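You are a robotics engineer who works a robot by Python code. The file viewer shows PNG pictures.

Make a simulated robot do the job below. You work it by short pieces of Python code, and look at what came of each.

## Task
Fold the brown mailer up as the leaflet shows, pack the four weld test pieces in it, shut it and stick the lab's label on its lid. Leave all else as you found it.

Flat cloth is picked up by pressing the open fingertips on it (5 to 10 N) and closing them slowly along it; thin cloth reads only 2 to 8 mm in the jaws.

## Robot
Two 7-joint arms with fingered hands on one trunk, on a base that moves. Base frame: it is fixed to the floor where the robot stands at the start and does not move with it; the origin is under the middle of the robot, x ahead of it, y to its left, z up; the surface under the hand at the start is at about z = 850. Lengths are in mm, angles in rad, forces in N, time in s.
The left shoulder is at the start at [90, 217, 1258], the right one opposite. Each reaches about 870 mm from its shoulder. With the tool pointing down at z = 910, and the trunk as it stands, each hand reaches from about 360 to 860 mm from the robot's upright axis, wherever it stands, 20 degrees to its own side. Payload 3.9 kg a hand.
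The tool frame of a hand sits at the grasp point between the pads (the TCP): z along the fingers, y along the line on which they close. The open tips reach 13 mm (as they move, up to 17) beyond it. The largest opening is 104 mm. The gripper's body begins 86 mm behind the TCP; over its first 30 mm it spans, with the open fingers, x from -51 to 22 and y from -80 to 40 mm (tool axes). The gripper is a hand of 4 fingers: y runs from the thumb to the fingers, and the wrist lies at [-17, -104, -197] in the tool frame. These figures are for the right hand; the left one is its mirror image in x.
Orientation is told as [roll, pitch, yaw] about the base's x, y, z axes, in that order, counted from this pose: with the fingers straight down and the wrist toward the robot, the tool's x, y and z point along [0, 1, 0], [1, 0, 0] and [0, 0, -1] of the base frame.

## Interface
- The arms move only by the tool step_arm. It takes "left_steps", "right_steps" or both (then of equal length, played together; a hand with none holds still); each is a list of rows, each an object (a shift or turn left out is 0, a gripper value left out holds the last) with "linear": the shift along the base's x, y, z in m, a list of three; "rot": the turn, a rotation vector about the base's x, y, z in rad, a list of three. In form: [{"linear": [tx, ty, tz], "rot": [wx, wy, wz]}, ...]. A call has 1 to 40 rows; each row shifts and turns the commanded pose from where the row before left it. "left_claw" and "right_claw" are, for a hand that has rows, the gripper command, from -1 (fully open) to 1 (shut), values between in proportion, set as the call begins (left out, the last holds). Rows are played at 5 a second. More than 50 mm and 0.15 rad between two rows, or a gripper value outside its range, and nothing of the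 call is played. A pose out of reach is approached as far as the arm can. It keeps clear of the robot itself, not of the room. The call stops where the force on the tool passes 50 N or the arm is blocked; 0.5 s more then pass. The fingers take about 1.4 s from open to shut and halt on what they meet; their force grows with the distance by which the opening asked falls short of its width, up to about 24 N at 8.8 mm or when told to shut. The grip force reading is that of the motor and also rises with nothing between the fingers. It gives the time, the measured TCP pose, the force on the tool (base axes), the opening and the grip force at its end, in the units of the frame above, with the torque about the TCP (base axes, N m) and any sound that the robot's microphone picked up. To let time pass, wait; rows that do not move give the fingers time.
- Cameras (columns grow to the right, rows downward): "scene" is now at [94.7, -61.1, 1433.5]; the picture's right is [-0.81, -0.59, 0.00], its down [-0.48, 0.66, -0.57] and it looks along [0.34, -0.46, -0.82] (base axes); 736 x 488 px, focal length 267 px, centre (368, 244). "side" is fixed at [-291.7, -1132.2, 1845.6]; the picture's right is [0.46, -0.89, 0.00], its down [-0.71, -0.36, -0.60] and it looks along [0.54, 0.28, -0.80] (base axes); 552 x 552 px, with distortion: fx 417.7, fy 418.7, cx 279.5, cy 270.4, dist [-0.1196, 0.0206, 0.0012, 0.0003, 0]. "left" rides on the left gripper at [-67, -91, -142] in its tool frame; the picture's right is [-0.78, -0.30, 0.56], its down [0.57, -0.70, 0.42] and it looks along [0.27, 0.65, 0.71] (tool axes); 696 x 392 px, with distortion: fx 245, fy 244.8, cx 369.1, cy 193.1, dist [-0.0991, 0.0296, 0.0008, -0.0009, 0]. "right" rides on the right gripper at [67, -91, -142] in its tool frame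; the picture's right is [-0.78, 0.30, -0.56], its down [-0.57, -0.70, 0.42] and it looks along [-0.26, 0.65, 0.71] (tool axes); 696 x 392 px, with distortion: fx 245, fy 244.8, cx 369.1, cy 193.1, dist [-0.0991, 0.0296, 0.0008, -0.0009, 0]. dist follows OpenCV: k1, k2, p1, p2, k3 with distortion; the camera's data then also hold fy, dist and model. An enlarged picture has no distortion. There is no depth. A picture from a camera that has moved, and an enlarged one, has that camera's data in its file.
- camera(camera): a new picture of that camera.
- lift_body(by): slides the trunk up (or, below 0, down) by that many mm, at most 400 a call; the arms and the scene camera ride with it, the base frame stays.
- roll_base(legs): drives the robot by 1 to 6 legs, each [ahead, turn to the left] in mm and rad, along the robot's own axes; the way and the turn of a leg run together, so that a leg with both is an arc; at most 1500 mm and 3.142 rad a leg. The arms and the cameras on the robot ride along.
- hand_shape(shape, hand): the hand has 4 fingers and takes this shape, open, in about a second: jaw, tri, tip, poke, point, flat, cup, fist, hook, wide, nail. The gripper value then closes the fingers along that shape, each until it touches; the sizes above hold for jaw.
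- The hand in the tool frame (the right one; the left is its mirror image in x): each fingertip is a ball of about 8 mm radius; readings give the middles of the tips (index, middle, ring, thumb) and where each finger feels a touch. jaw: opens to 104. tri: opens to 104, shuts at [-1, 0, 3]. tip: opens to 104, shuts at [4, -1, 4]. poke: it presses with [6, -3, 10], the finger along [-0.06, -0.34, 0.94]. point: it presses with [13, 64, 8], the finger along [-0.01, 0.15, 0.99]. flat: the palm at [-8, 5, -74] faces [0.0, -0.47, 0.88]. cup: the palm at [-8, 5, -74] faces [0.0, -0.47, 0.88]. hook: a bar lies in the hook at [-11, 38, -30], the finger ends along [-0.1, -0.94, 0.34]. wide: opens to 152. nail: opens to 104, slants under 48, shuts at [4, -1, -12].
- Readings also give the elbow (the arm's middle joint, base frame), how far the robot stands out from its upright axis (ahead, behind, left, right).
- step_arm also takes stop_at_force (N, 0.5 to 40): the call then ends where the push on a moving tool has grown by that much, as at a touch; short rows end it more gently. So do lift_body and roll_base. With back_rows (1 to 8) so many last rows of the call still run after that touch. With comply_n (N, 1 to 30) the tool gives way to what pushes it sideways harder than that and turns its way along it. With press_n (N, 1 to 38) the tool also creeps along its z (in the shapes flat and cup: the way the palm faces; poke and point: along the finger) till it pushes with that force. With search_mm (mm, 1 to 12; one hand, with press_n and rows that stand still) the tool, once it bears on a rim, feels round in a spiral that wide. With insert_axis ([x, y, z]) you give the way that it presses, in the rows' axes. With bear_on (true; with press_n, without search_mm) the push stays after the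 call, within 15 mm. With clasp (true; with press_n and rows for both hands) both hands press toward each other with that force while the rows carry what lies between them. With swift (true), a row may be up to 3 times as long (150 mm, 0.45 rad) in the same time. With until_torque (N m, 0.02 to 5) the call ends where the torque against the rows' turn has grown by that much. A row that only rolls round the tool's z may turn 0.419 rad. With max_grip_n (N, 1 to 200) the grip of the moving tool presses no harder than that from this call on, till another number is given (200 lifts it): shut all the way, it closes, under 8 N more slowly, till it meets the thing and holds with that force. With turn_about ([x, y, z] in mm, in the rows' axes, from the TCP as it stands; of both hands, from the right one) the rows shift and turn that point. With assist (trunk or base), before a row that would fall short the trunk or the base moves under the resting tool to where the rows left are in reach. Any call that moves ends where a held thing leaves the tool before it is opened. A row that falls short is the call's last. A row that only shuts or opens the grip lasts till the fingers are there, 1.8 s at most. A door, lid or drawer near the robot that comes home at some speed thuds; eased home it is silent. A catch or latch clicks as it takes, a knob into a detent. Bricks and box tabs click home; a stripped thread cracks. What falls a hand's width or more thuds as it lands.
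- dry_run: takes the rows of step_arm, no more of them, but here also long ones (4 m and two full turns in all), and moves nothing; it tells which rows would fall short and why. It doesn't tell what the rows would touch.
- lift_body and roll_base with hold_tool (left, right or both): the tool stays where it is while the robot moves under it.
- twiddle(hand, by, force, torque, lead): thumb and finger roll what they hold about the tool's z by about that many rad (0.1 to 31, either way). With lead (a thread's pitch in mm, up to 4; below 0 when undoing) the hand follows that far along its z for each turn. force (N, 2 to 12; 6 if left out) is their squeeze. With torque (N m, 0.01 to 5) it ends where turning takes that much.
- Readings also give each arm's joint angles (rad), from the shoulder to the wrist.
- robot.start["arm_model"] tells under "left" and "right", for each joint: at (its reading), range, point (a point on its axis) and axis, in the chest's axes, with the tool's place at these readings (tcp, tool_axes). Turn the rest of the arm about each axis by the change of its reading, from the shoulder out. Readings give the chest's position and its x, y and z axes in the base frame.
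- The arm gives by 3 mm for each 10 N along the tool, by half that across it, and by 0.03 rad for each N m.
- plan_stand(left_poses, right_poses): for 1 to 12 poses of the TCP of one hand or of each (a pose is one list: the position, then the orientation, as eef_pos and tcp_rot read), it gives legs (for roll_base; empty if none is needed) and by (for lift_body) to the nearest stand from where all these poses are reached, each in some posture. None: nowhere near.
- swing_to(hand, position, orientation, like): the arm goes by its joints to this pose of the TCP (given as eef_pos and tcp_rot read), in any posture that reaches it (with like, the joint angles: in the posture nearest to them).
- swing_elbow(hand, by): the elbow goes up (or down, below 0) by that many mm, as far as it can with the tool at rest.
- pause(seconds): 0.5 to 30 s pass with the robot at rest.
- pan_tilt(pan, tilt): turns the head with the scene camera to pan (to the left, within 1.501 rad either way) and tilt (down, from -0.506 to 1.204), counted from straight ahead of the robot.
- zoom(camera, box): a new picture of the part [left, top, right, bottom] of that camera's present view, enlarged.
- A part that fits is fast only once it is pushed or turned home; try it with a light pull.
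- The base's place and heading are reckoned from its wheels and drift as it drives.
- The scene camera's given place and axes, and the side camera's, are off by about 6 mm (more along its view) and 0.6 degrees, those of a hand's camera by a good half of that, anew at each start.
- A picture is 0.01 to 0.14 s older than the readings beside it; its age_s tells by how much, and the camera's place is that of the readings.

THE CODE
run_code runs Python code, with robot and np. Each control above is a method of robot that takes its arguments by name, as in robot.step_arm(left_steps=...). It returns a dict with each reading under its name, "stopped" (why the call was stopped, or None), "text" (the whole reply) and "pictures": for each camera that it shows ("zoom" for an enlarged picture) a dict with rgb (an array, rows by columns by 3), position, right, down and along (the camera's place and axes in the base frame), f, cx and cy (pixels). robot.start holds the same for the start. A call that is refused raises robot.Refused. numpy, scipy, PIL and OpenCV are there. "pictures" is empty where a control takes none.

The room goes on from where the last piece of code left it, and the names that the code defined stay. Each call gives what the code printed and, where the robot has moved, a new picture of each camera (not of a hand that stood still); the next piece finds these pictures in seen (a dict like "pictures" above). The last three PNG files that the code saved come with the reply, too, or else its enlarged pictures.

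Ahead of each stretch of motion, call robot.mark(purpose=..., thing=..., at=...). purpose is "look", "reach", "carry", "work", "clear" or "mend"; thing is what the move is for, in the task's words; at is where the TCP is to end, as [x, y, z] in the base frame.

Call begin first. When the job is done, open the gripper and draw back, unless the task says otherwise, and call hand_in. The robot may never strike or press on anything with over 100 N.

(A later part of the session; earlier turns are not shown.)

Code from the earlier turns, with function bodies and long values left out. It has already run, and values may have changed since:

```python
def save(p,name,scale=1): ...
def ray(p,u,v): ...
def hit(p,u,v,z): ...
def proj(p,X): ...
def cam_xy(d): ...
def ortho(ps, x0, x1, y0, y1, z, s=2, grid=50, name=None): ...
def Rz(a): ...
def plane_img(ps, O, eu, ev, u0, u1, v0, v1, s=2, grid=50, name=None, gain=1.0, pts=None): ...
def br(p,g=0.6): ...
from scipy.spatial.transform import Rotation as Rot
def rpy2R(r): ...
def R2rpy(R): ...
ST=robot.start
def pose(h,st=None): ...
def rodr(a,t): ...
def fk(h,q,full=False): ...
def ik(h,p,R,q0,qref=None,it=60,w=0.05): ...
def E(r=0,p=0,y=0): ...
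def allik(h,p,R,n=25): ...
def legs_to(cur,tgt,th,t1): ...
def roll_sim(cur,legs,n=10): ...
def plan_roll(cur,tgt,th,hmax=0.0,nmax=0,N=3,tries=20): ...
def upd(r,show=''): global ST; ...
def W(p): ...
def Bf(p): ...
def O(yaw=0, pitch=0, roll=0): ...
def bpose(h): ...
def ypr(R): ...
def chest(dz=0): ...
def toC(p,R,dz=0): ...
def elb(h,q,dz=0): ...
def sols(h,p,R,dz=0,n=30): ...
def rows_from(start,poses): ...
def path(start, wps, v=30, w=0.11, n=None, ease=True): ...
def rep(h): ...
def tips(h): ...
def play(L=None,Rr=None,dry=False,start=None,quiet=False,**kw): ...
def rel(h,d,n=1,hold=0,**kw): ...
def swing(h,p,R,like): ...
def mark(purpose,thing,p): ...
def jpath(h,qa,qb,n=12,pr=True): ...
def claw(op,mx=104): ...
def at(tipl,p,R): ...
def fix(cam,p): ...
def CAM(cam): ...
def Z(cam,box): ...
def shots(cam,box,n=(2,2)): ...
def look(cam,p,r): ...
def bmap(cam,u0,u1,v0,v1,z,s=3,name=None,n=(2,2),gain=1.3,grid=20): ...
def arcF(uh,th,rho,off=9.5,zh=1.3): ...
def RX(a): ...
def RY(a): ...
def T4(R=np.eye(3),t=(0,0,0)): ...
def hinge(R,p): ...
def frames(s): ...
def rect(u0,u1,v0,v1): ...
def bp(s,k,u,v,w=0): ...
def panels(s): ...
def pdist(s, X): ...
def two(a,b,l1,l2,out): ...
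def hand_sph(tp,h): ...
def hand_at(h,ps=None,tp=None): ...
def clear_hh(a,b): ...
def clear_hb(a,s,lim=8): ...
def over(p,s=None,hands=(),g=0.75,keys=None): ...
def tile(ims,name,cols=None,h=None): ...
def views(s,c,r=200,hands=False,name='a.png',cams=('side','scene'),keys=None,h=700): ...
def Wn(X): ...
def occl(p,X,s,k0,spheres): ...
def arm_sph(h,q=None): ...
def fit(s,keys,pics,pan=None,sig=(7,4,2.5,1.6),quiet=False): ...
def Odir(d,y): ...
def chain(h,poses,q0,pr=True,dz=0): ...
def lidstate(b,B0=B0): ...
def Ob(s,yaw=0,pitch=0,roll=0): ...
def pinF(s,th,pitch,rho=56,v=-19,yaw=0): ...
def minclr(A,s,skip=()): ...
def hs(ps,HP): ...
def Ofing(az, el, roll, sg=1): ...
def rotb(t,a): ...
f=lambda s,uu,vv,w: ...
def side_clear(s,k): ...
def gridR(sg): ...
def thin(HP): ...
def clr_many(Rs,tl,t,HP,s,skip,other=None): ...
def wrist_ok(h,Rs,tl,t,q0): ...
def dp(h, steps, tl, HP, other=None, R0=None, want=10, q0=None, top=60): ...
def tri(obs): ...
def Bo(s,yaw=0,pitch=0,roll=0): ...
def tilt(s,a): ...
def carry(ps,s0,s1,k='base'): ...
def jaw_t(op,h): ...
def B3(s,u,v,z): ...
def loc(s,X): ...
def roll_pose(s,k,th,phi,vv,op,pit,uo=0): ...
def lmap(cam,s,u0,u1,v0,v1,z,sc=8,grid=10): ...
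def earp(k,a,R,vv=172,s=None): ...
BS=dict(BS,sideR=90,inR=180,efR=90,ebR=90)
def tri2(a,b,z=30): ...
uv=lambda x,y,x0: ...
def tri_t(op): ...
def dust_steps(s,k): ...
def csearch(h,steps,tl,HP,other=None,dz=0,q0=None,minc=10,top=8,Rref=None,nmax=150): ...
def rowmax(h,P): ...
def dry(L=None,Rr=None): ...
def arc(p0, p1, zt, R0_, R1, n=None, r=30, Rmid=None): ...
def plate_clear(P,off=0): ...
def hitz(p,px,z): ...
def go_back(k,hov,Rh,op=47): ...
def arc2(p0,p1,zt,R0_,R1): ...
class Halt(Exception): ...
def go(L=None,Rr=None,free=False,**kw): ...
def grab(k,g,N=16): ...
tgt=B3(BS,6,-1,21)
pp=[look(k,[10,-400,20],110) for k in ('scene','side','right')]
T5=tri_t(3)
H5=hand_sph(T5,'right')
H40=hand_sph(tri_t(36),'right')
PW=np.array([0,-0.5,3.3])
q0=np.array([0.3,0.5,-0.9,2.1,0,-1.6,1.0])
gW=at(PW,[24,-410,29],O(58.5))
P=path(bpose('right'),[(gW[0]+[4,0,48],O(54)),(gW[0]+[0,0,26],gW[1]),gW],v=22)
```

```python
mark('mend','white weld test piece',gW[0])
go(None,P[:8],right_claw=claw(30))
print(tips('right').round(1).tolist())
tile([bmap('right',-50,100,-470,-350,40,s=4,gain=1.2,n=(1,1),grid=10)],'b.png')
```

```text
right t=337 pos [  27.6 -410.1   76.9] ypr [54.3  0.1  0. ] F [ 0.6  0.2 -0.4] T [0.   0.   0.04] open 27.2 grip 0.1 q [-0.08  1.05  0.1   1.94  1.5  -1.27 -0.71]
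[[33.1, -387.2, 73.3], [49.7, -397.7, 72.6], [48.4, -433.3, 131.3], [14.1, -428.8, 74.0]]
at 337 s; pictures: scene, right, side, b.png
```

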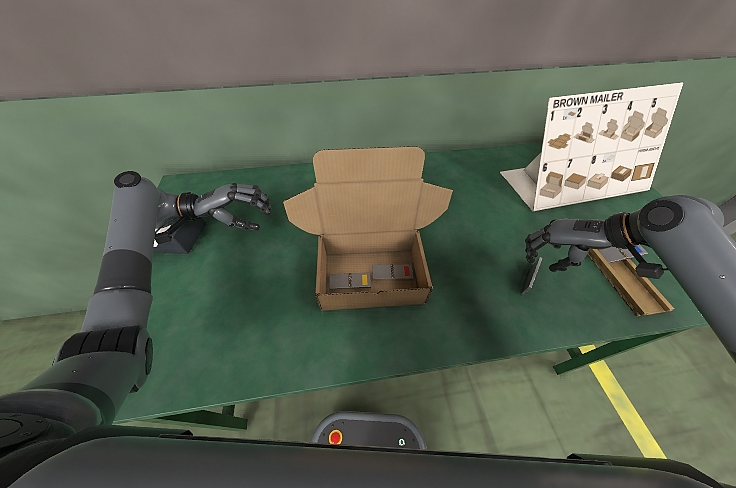

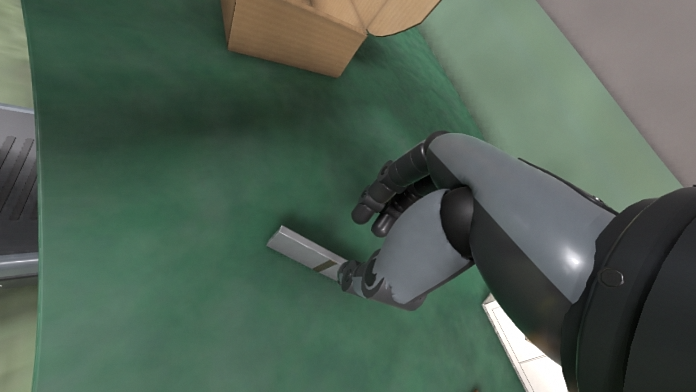

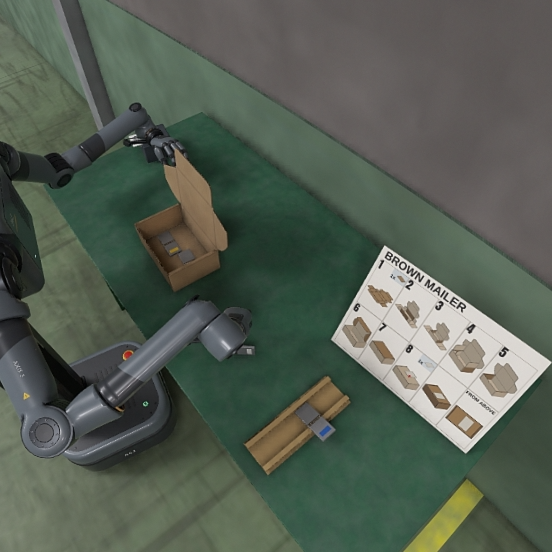

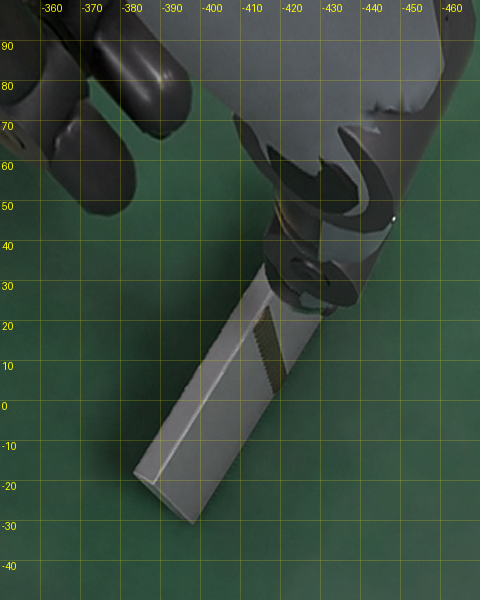

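```python
gW=at(PW,[23.3,-411.5,29],O(58.5))
go(None,path(bpose('right'),[(gW[0]+[0,0,22],gW[1]),gW],n=4),right_claw=claw(22))
r=upd(robot.step_arm(right_steps=[{'linear':[0,0,0]}],right_claw=1,max_grip_n=200)); rep('right'); print(np.array(ST['right_fingertips']).tolist())
tile([br(look(k,[23,-411,25],75),.8) for k in ('scene','right')],'a.png',2,h=480)
H5=hand_sph(ST['right_fingertips'],'right')
def dense(h,P,mx=49.5,mr=0.148):
    return [x for a,b in zip([bpose(h)]+P[:-1],P) for x in ([b] if np.linalg.norm(a[0]-b[0])<mx and Rot.from_matrix(b[1]@a[1].T).magnitude()<mr else path(a,[b],n=2))]
pw=at(PW+[0,0,29],B3(BS,-46,-55,4.5),Ob(BS,0,22))
p,R=bpose('right')
w=[(p+[0,0,25],R),(np.array([20.,-330,105]),O(42)),(B3(BS,-2,-150,130),Ob(BS,4,0)),(B3(BS,-8,-60,126),Ob(BS,0,2)),(B3(BS,-12,-55,85),Ob(BS,0,9)),(B3(BS,-22,-55,52),Ob(BS,0,18)),pw]
P=dense('right',path((p,R),w,v=30,w=0.12))
G=np.array([[x,y,z] for x in np.linspace(-50,50,9) for y in (-3,3) for z in (-8,12,32)])
print(len(P),rowmax('right',P),[minclr(hs(q_,H5),BS) for q_ in P[-9:]],[round(float(min(d.min() for k,d in pdist(BS,a+G@b.T).items() if k!='base'))) for a,b in P]); ok=dry(None,P)
```

```text
right t=339 pos [  24.6 -412.3   32.3] ypr [58.2  0.1 -0.1] F [-0.1 -0.7  0.1] T [0.01 0.02 0.01] open 23.2 grip 0.0 q [-0.07  1.    0.03  1.87  1.49 -1.25 -0.85]
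  > right_touch: [[8.2, 3.1, 2.2], [-11.2, 0.8, 4.1], -, [0.5, -4.7, 2.1]]
right t=341 pos [  25.  -412.1   32.1] ypr [58.2  0.1 -0.1] F [0.4 0.4 0.5] T [-0.   -0.01 -0.01] open 1.9 grip 23.8 q [-0.06  1.    0.03  1.86  1.49 -1.24 -0.85]
[[6.9, 7.6, 2.9], [-11.2, 6.3, 3.8], [-29.9, -6.1, -58.9], [-0.2, -9.6, 2.5]]
19 (34, np.float64(0.1)) [(42.3, 'sideR-idxtip'), (36.2, 'sideR-midtip'), (39.2, 'inR-midtip'), (48.7, 'lid-mid'), (43.8, 'inR-midtip'), (33.6, 'spR-ring'), (20.7, 'inR-ring'), (17.1, 'inR-ring'), (14.5, 'front-th')] [238, 235, 219, 192, 161, 132, 103, 73, 43, 19, 17, 17, 16, 14, 8, 10, 10, 10, 9]
['every row is in reach']
at 341 s; pictures: scene, right, side, a.png
```

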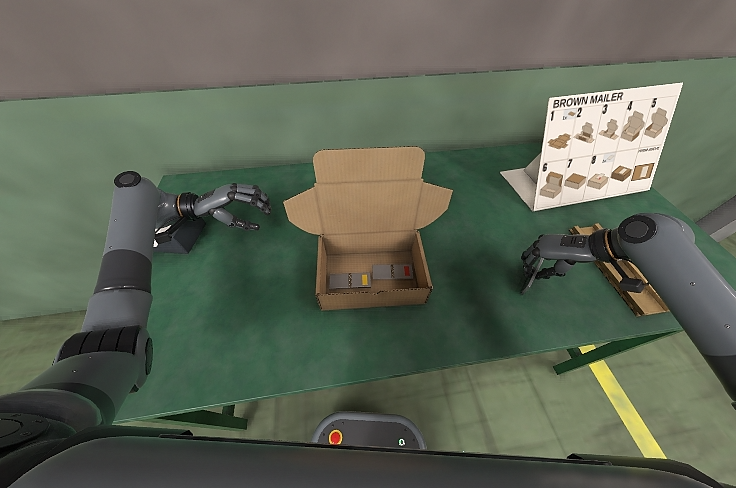

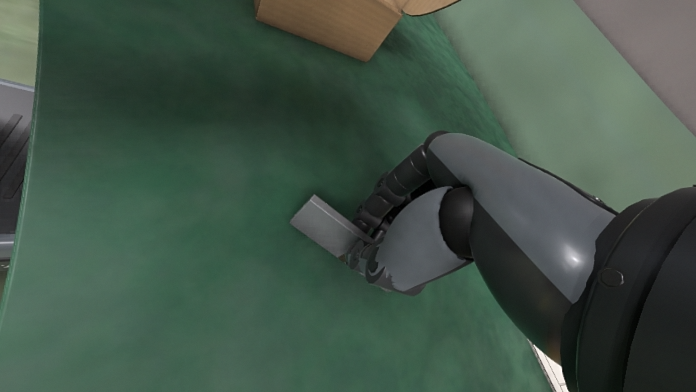

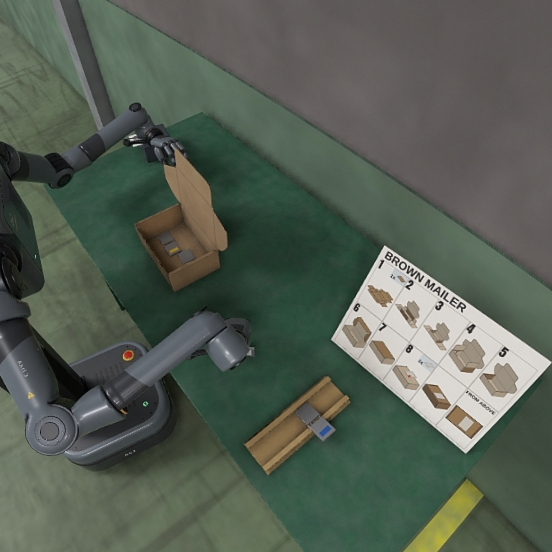

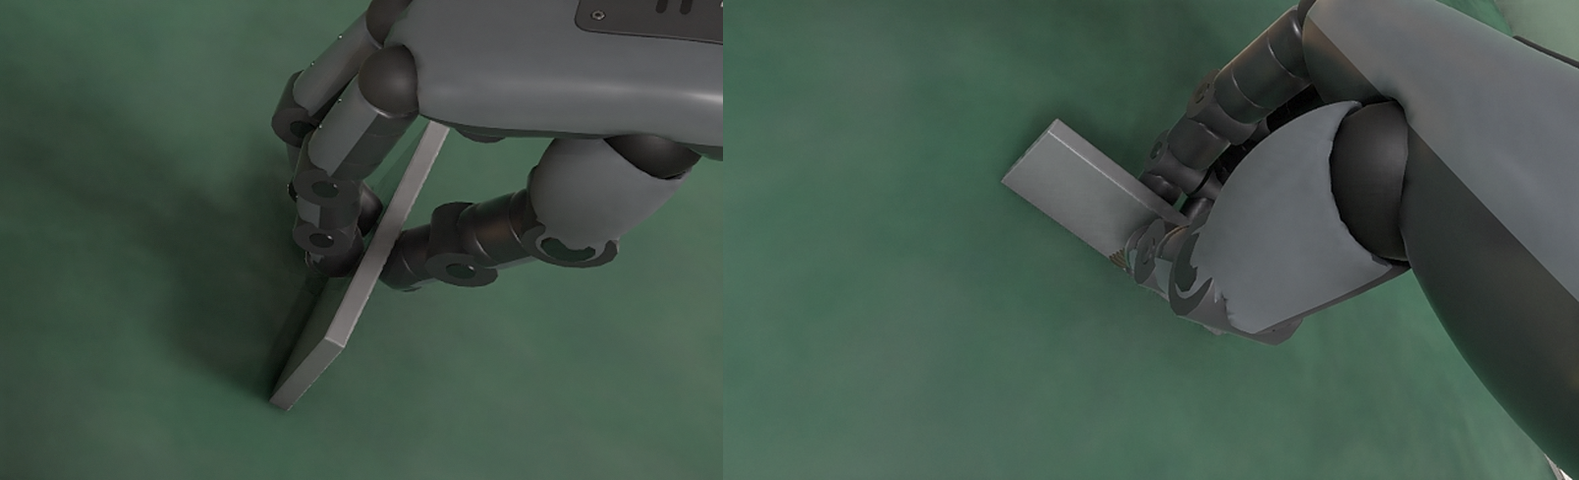

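```python
mark('carry','white weld test piece',pw[0])
go(None,P)
print(loc(BS,tips('right')).round().tolist())
tile([br(look(k,B3(BS,-20,-40,30),110),.7) for k in ('scene','right','side','left')],'a.png',2,h=480)
```

```text
> right_touch: [[7.9, 2.6, 3.2], [-10.5, 0.8, 4.0], -, [0.2, -3.9, 2.4]]
right t=345 pos [-22.1 -77.2  36.3] ypr [ 6.9 21.9  0.4] F [-0.3  0.3 -1.7] T [-0.01 -0.07  0.06] open 0.5 grip 23.9 q [ 0.4   0.48 -0.84  2.1   0.43 -1.76  0.98]
[[-28.0, -48.0, 30.0], [-29.0, -66.0, 30.0], [-15.0, -84.0, 97.0], [-43.0, -55.0, 38.0]]
at 345 s; pictures: scene, right, side, a.png
```

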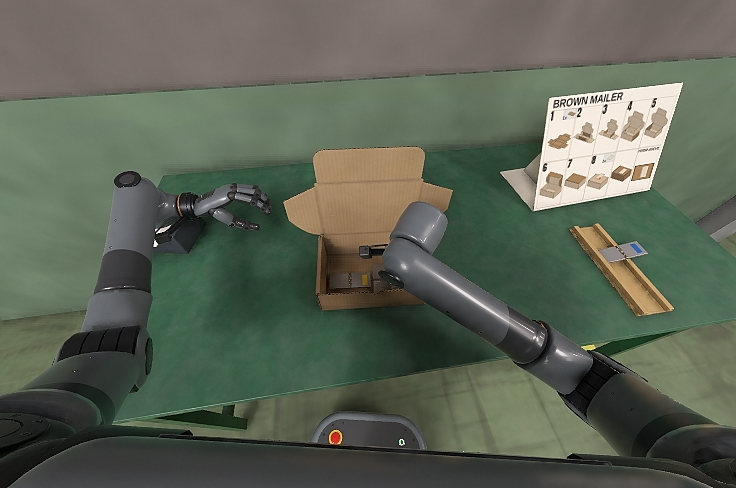

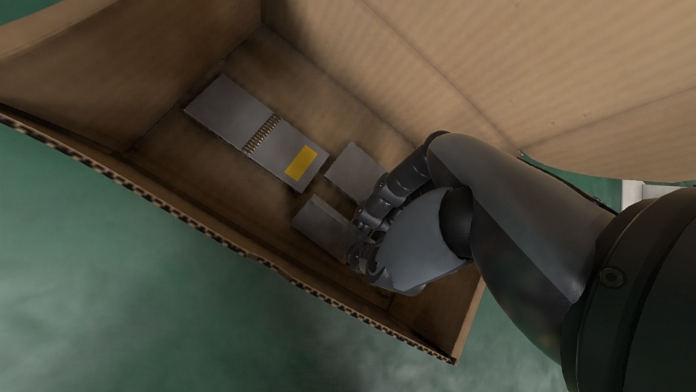

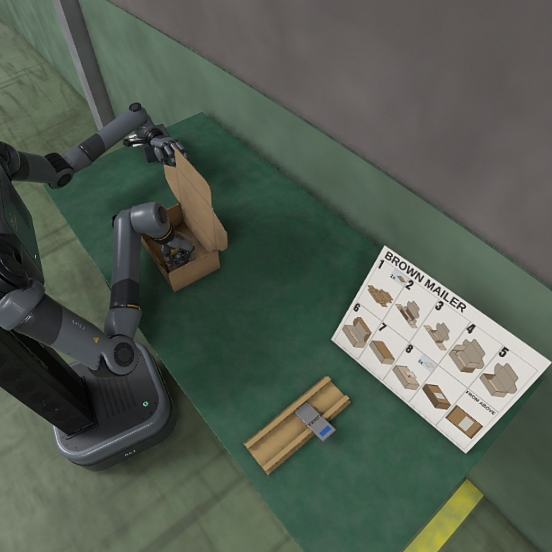

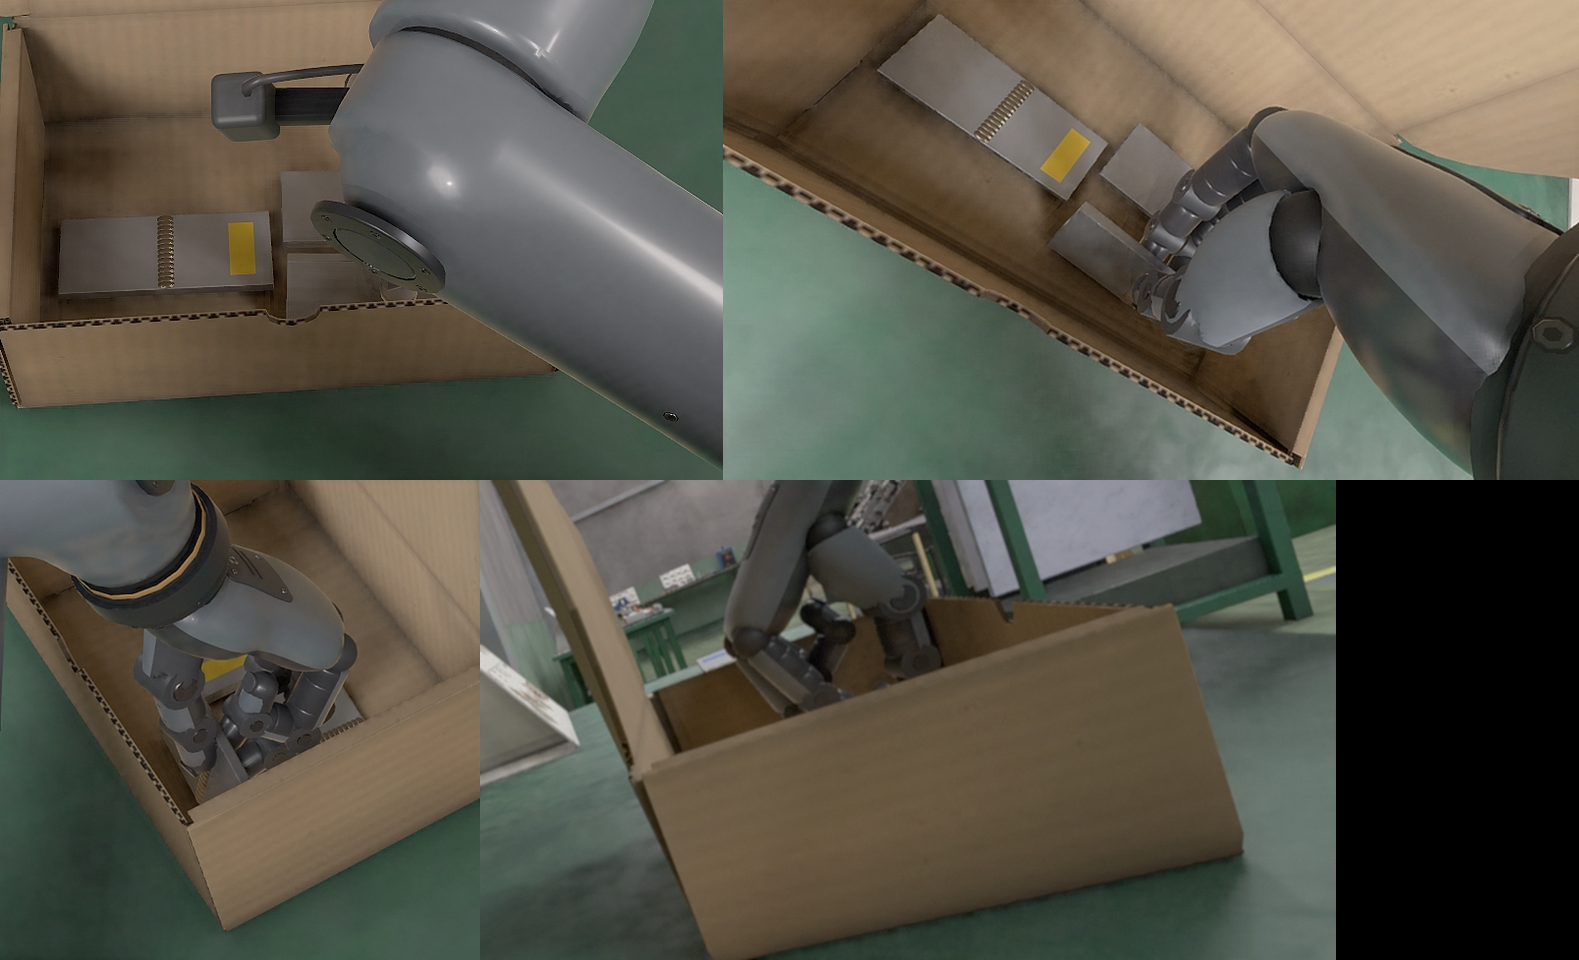

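```python
p,R=bpose('right'); e=Rz(np.radians(BS['yaw']))@[1,0,0]
go(None,[(p+[0,0,-3],R)])
p,R=bpose('right')
mark('clear','white weld test piece',p+e*13)
play(None,[(p+e*d+[0,0,dz],R) for d,dz in ((4,0),(8,-1),(12,-1),(14,-1))],right_claw=claw(38))
print(loc(BS,tips('right')).round().tolist())
tile([br(look(k,B3(BS,-20,-40,30),110),.7) for k in ('right','side')],'a.png',2,h=520)
# blue: top face 21.5 at the bead, tilted 13.3 deg
Rbl=O(11.4,0,-13.3); print(Rbl.round(2))
ax=-Rbl[:,0]; nb=-Rbl[:,2]; print(ax.round(2),nb.round(2))
gB=(np.array([106.7,-663.2,21.5])+ax*29+nb*0.7,Rbl); print(gB[0].round(1))
TT=np.array([[9,28,4],[-11,28,3.3],[0,-28,2.7]]); print((gB[0]+TT@Rbl.T).round(1))
```

```text
> right_touch: [[7.9, 2.9, 2.9], [-11.4, 1.2, 3.7], -, [1.0, -4.5, 2.6]]
right t=346 pos [-21.2 -77.2  33.9] ypr [ 6.9 21.7  0.3] F [ 1.2 -0.2  3.2] T [0.01 0.01 0.02] open 0.5 grip 24.2 q [ 0.39  0.49 -0.85  2.1   0.43 -1.76  0.98]
right t=347 pos [ -9.2 -74.6  31.7] ypr [ 6.9 21.8  0.5] F [-0.8  0.7 -0.5] T [-0.01  0.01  0.01] open 37.6 grip 0.1 q [ 0.42  0.47 -0.84  2.06  0.44 -1.74  0.96]
[[9.0, -44.0, 17.0], [4.0, -65.0, 17.0], [-5.0, -84.0, 86.0], [-46.0, -54.0, 39.0]]
[[-0.19  0.98  0.05]
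 [ 0.95  0.2  -0.23]
 [-0.23  0.   -0.97]]
[ 0.19 -0.95  0.23] [-0.05  0.23  0.97]
[ 112.2 -690.7   28.9]
[[ 138.1 -677.5   22.9]
 [ 142.  -696.4   28.2]
 [  84.9 -696.9   26.2]]
at 347 s; pictures: scene, right, side, a.png
```

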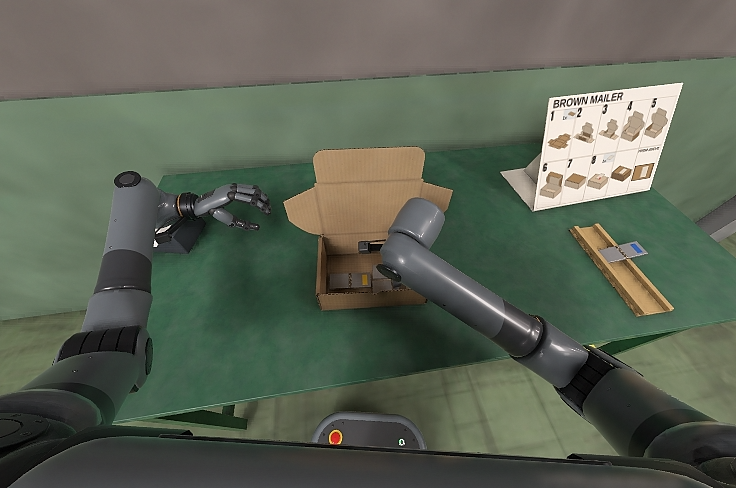

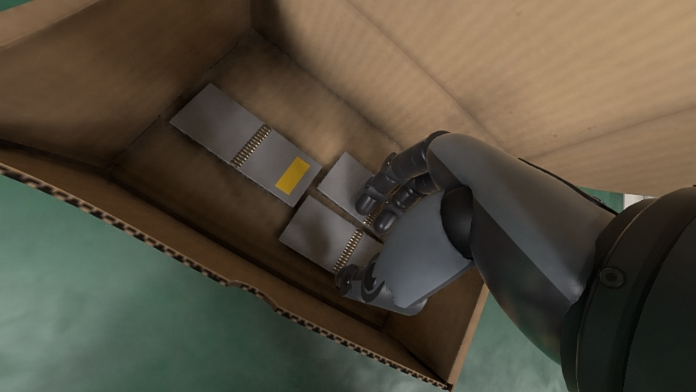

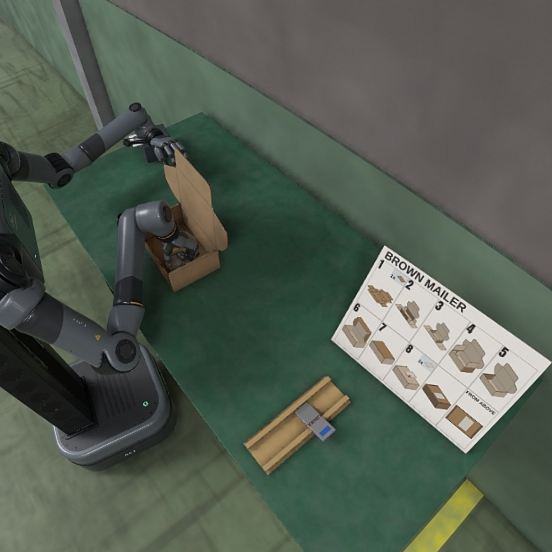

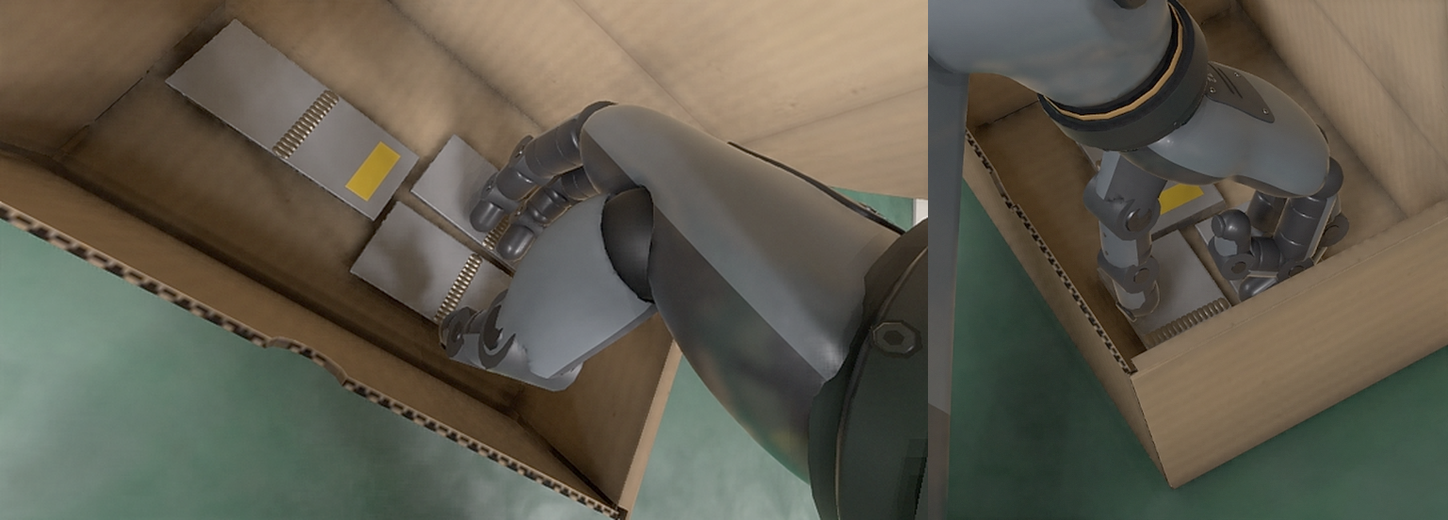

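```python
Rbl=O(11.4,-0.8,-10.8)
cB=np.array([106.7,-663.2,21.5])
gB=(cB-ax*21.2+nb*1.4,Rbl); print(gB[0].round(1)); print((gB[0]+np.array([[9.3,28,4],[-11,28,3.1],[0,-28,2.8]])@Rbl.T).round(1))
p,R=bpose('right'); H47=hand_sph(tri_t(48),'right')
w=[(p+e*4+[0,0,30],Ob(BS,0,15)),(B3(BS,-4,-60,104),Ob(BS,0,4)),(B3(BS,0,-130,114),Ob(BS,0,0)),(np.array([40.,-330,112]),O(9,0,-3)),(np.array([92.,-560,84]),O(11,0,-9)),(gB[0]+[0,3,40],Rbl),(gB[0]+[0,0,20],Rbl)]
P=dense('right',path((p,R),w,v=42,w=0.12))
print(len(P),rowmax('right',P),[minclr(hs(q_,H47),BS)[0] for q_ in P[:9]])
if dry(None,P):
    mark('reach','blue weld test piece',gB[0])
    go(None,P,right_claw=claw(49))
    print(tips('right').round(1).tolist())
    tile([bmap('right',50,160,-720,-580,z,s=5,gain=1.1,n=(1,1),grid=10) for z in (12,17,24)],'b.png',3)
    tile([lmap(k,BS,-85,85,-125,125,8,3.2) for k in ('scene','side')],'a.png',2)
```

```text
[ 102.6 -642.7   18. ]
[[ 128.4 -628.9   12.7]
 [ 132.3 -648.3   17.4]
 [  75.3 -648.7   14.8]]
20 (44, np.float64(0.087)) [11.3, 17.1, 28.7, 26.9, 18.4, 21.4, 26.8, 38.2, 68.8]
['every row is in reach']
right t=351 pos [ 102.2 -641.7   38. ] ypr [ 11.3  -0.6 -10.9] F [ 0.3 -0.3  0.5] T [0.02 0.03 0.  ] open 47.2 grip 0.2 q [ 0.09  1.11 -0.04  1.38  1.17 -0.86 -0.41]
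[[132.6, -626.8, 33.2], [135.8, -646.2, 37.0], [99.0, -661.3, 97.1], [69.9, -648.7, 34.5]]
at 351 s; pictures: scene, right, side, b.png, a.png
```

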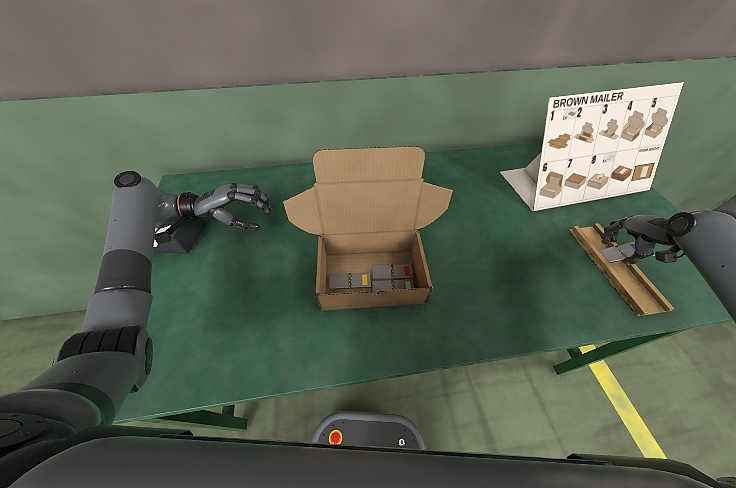

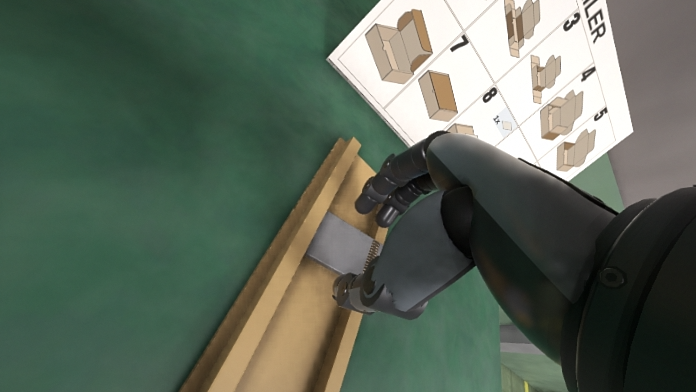

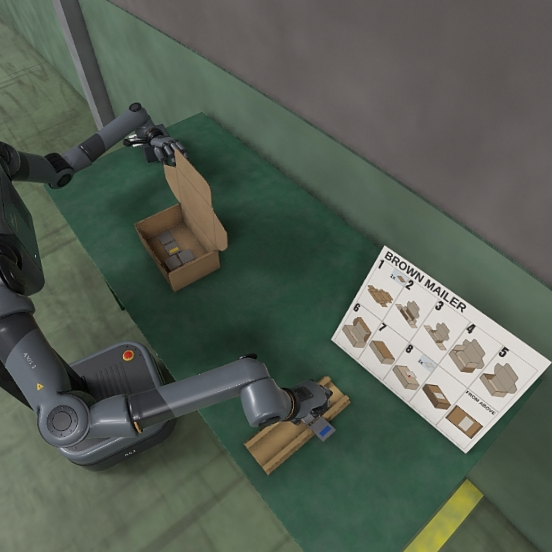

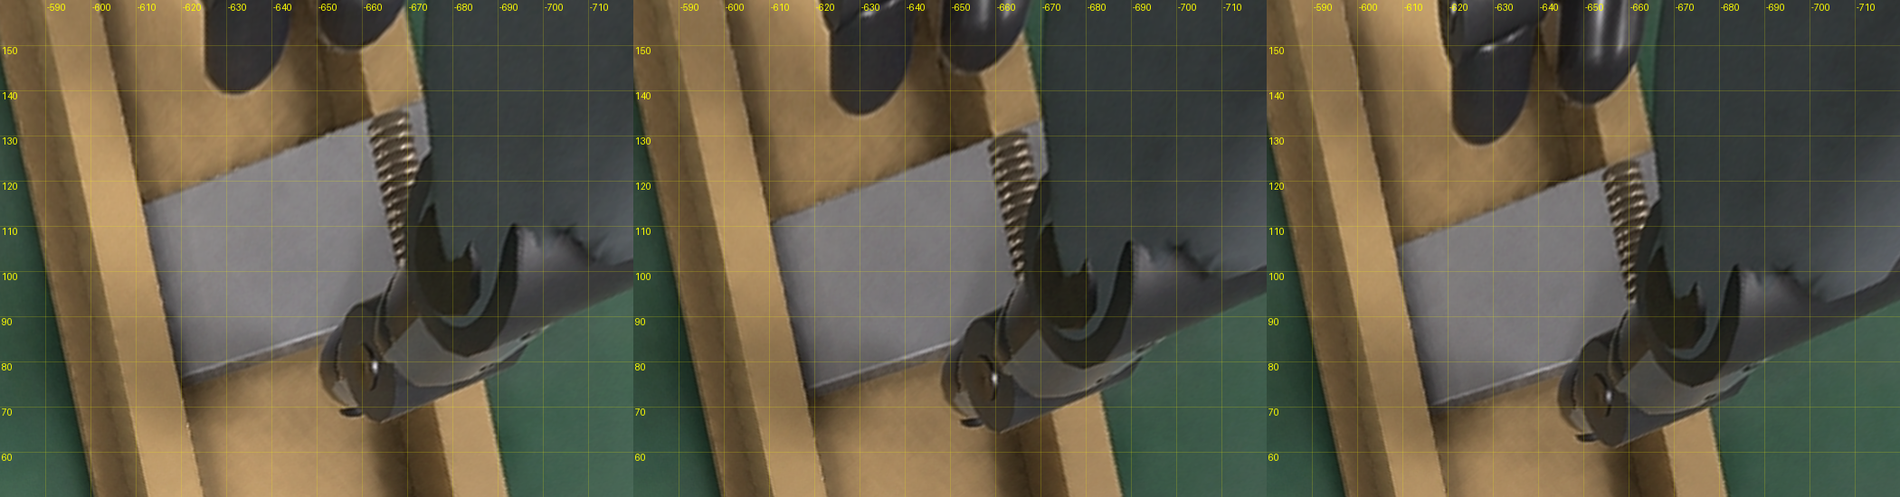

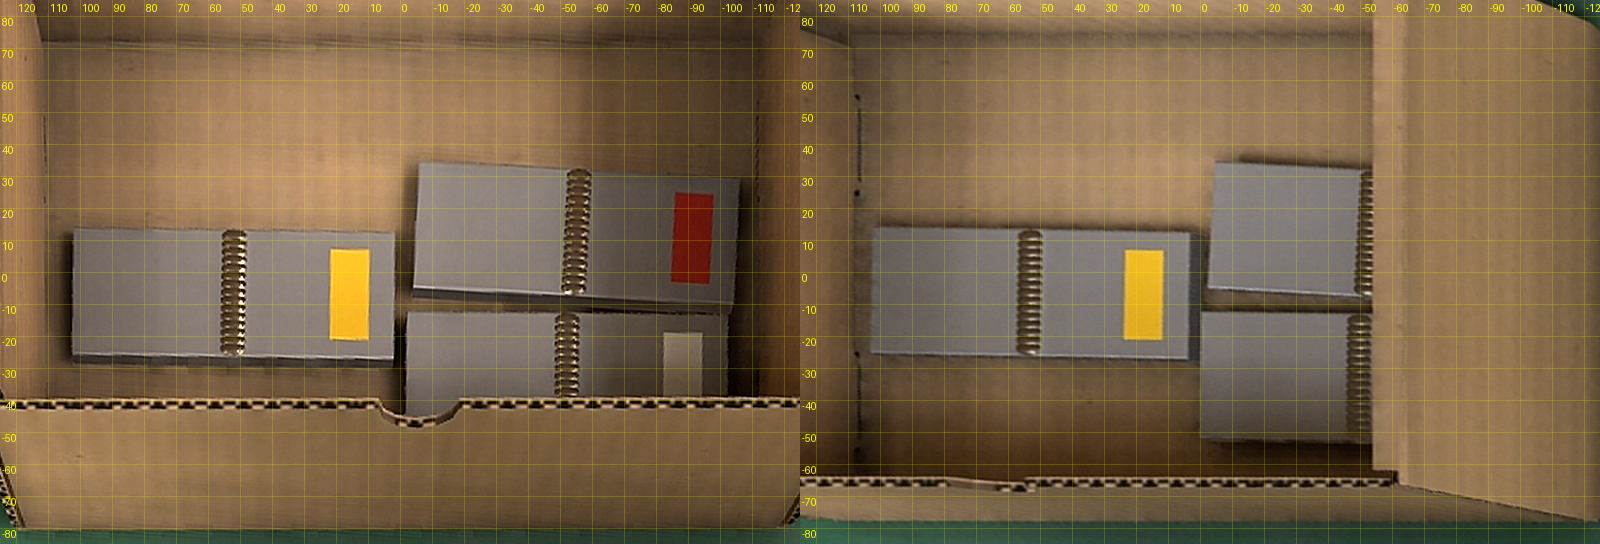

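```python
p,R=bpose('right')
r=play(None,[(p+[0,0.3,-d],R) for d in (6,11,15,18,20,22,23.5)],stop_at_force=1.5)
print(tips('right').round(1).tolist())
tile([br(look(k,[104,-650,15],55),.8) for k in ('scene','right')],'a.png',2,h=520)
```

```text
STOPPED: stopped in row 7 (right hand): the force on the tool changed by as much as was asked; the commanded pose now lies on the row's line, as far along as the tool got
  > right_touch: [[13.9, 33.5, 12.2], -, -, -]
right t=353 pos [ 102.9 -642.1   19.2] ypr [ 11.3  -0.7 -10.9] F [ 0.1 -0.   0.8] T [ 0.04 -0.02  0.  ] open 47.2 grip 0.1 q [ 0.1   1.08 -0.06  1.35  1.16 -0.83 -0.42]
[[133.4, -627.3, 14.5], [136.6, -646.7, 18.3], [99.6, -661.7, 78.3], [70.7, -649.2, 15.6]]
at 353 s; pictures: scene, right, side, a.png
```

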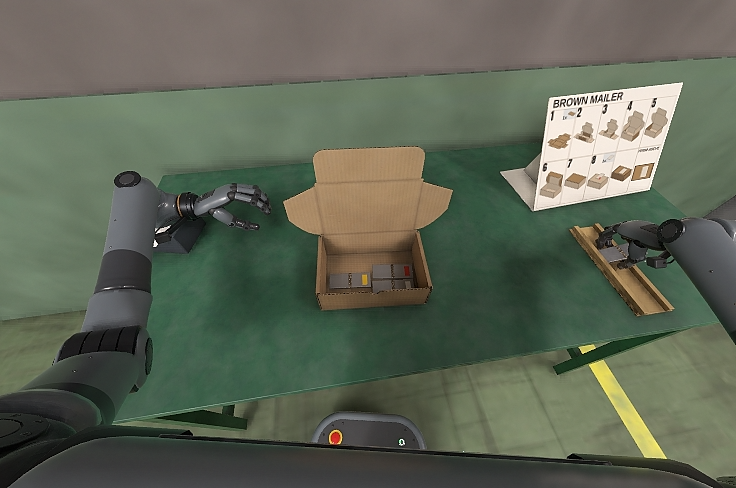

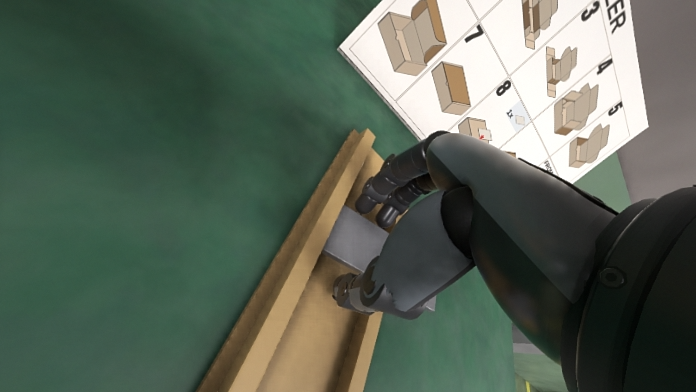

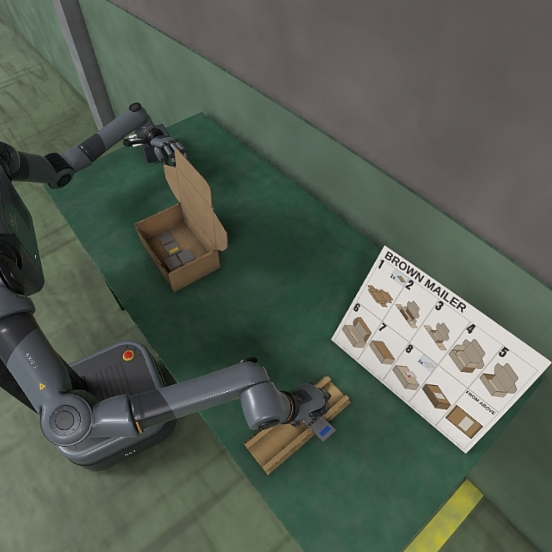

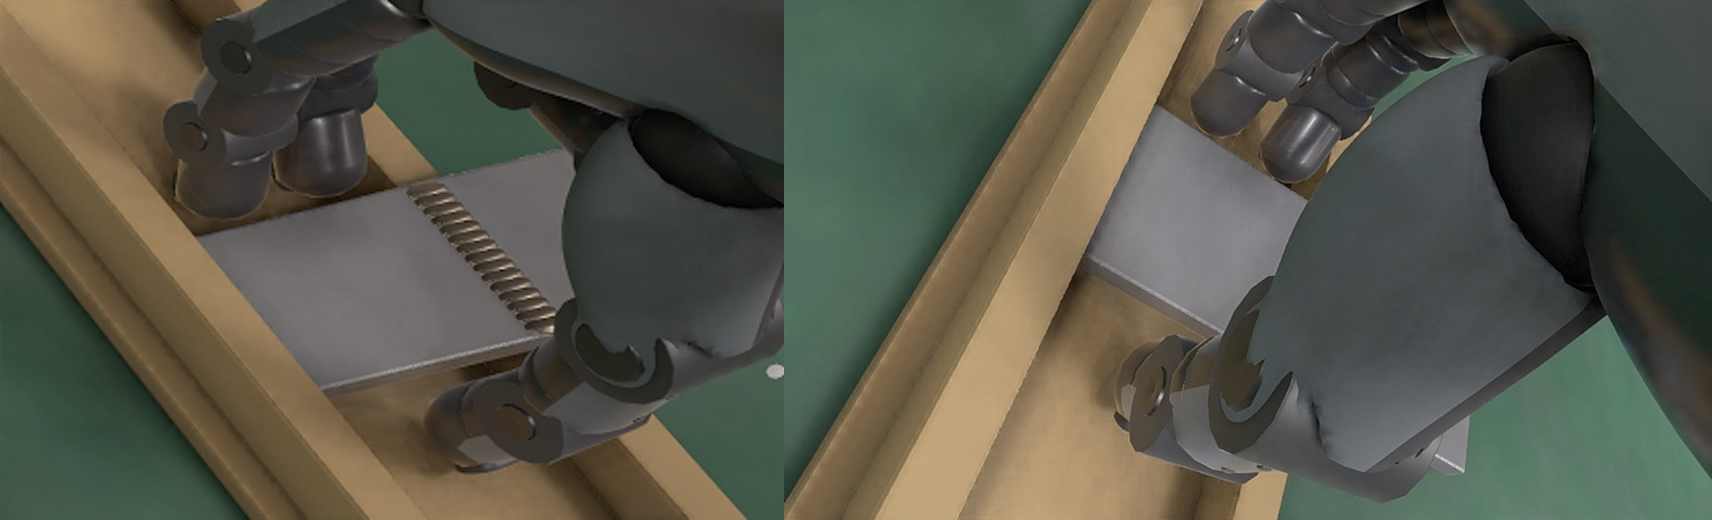

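```python
p,R=bpose('right')
go(None,[(p+[0,-0.5,-1.2],R)],quiet=True)
r=upd(robot.step_arm(right_steps=[{'linear':[0,0,0]}],right_claw=1,max_grip_n=17)); rep('right'); print(ST['right_fingertips'])
tile([br(look(k,[104,-650,15],55),.8) for k in ('scene','right')],'a.png',2,h=520)
```

```text
> right_touch: [[14.3, 34.3, 13.4], -, -, -]
  > right_touch: [[11.1, 22.4, 7.6], [-11.1, 19.9, 4.0], -, [-0.2, -20.5, 3.2]]
right t=355 pos [ 103.5 -642.1   18.1] ypr [ 11.3  -0.7 -11. ] F [1.  1.  2.7] T [ 0.06 -0.08  0.02] open 35.8 grip 16.8 q [ 0.1   1.08 -0.06  1.35  1.16 -0.83 -0.43]
[[9.1, 25.0, 3.7], [-10.7, 25.0, 4.4], [-29.6, -7.0, -56.0], [-0.1, -27.1, 3.2]]
at 355 s; pictures: scene, right, side, a.png
```

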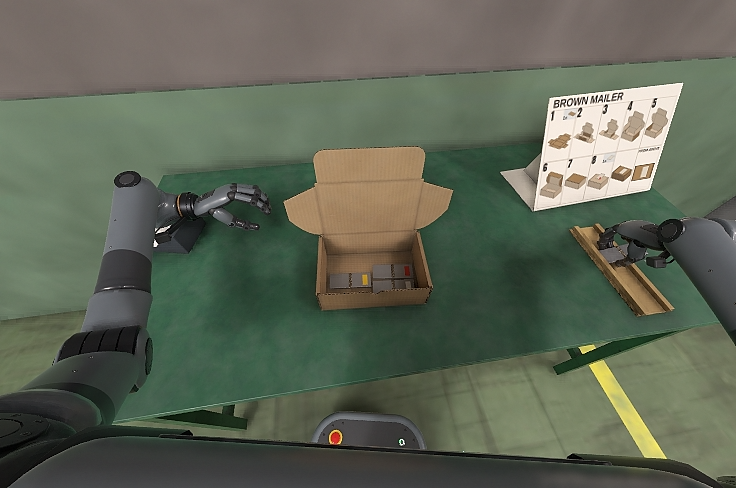

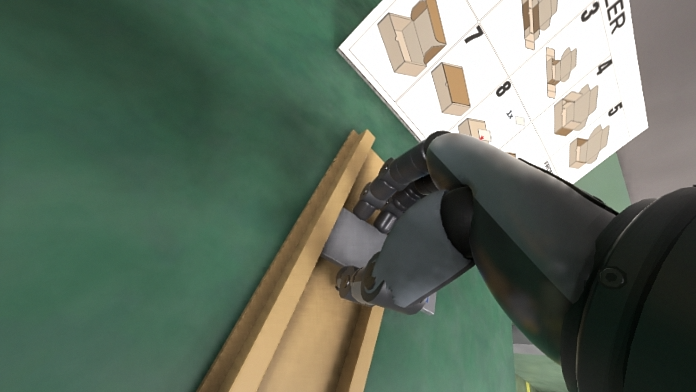

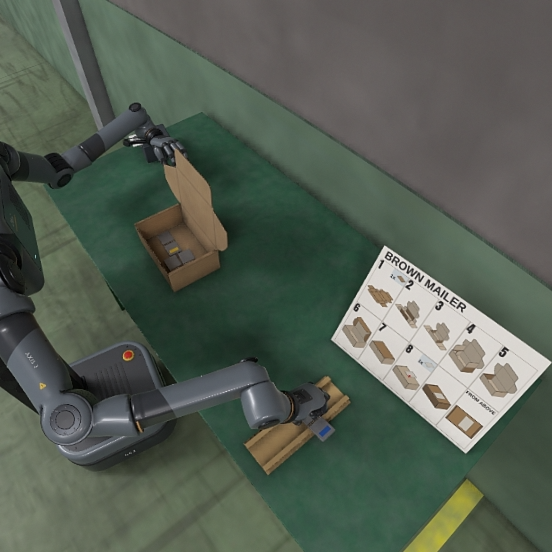

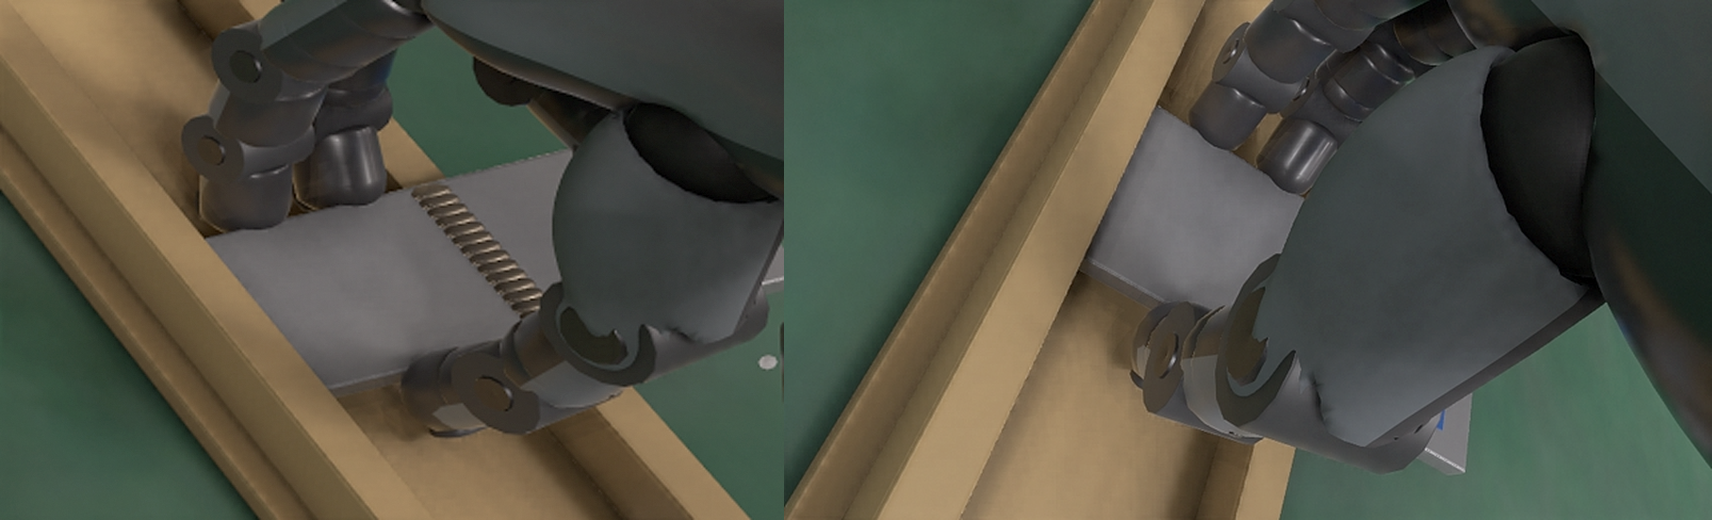

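```python
p,R=bpose('right')
mark('carry','blue weld test piece',B3(BS,-2,20,17))
r=play(None,[(p+[0,-0.5,4],R),(p+[0,-1,10],R),(p+[0,-1,17],R)])
print(ST['right_fingertips'])
tile([br(look(k,[104,-650,28],60),.8) for k in ('scene','right')],'a.png',2,h=520)
```

```text
> right_touch: [[9.1, 19.2, 3.9], [-10.3, 19.0, 4.7], -, [0.3, -20.8, 3.3]]
right t=356 pos [ 100.7 -644.1   35.7] ypr [ 11.1  -0.6 -10.9] F [ 0.5 -0.  -1.9] T [0.06 0.02 0.  ] open 33.1 grip 17.2 q [ 0.09  1.1  -0.04  1.38  1.17 -0.86 -0.41]
[[9.2, 23.9, 4.4], [-10.7, 25.0, 4.4], [-30.2, -4.4, -63.8], [0.0, -26.4, 2.6]]
at 356 s; pictures: scene, right, side, a.png
```

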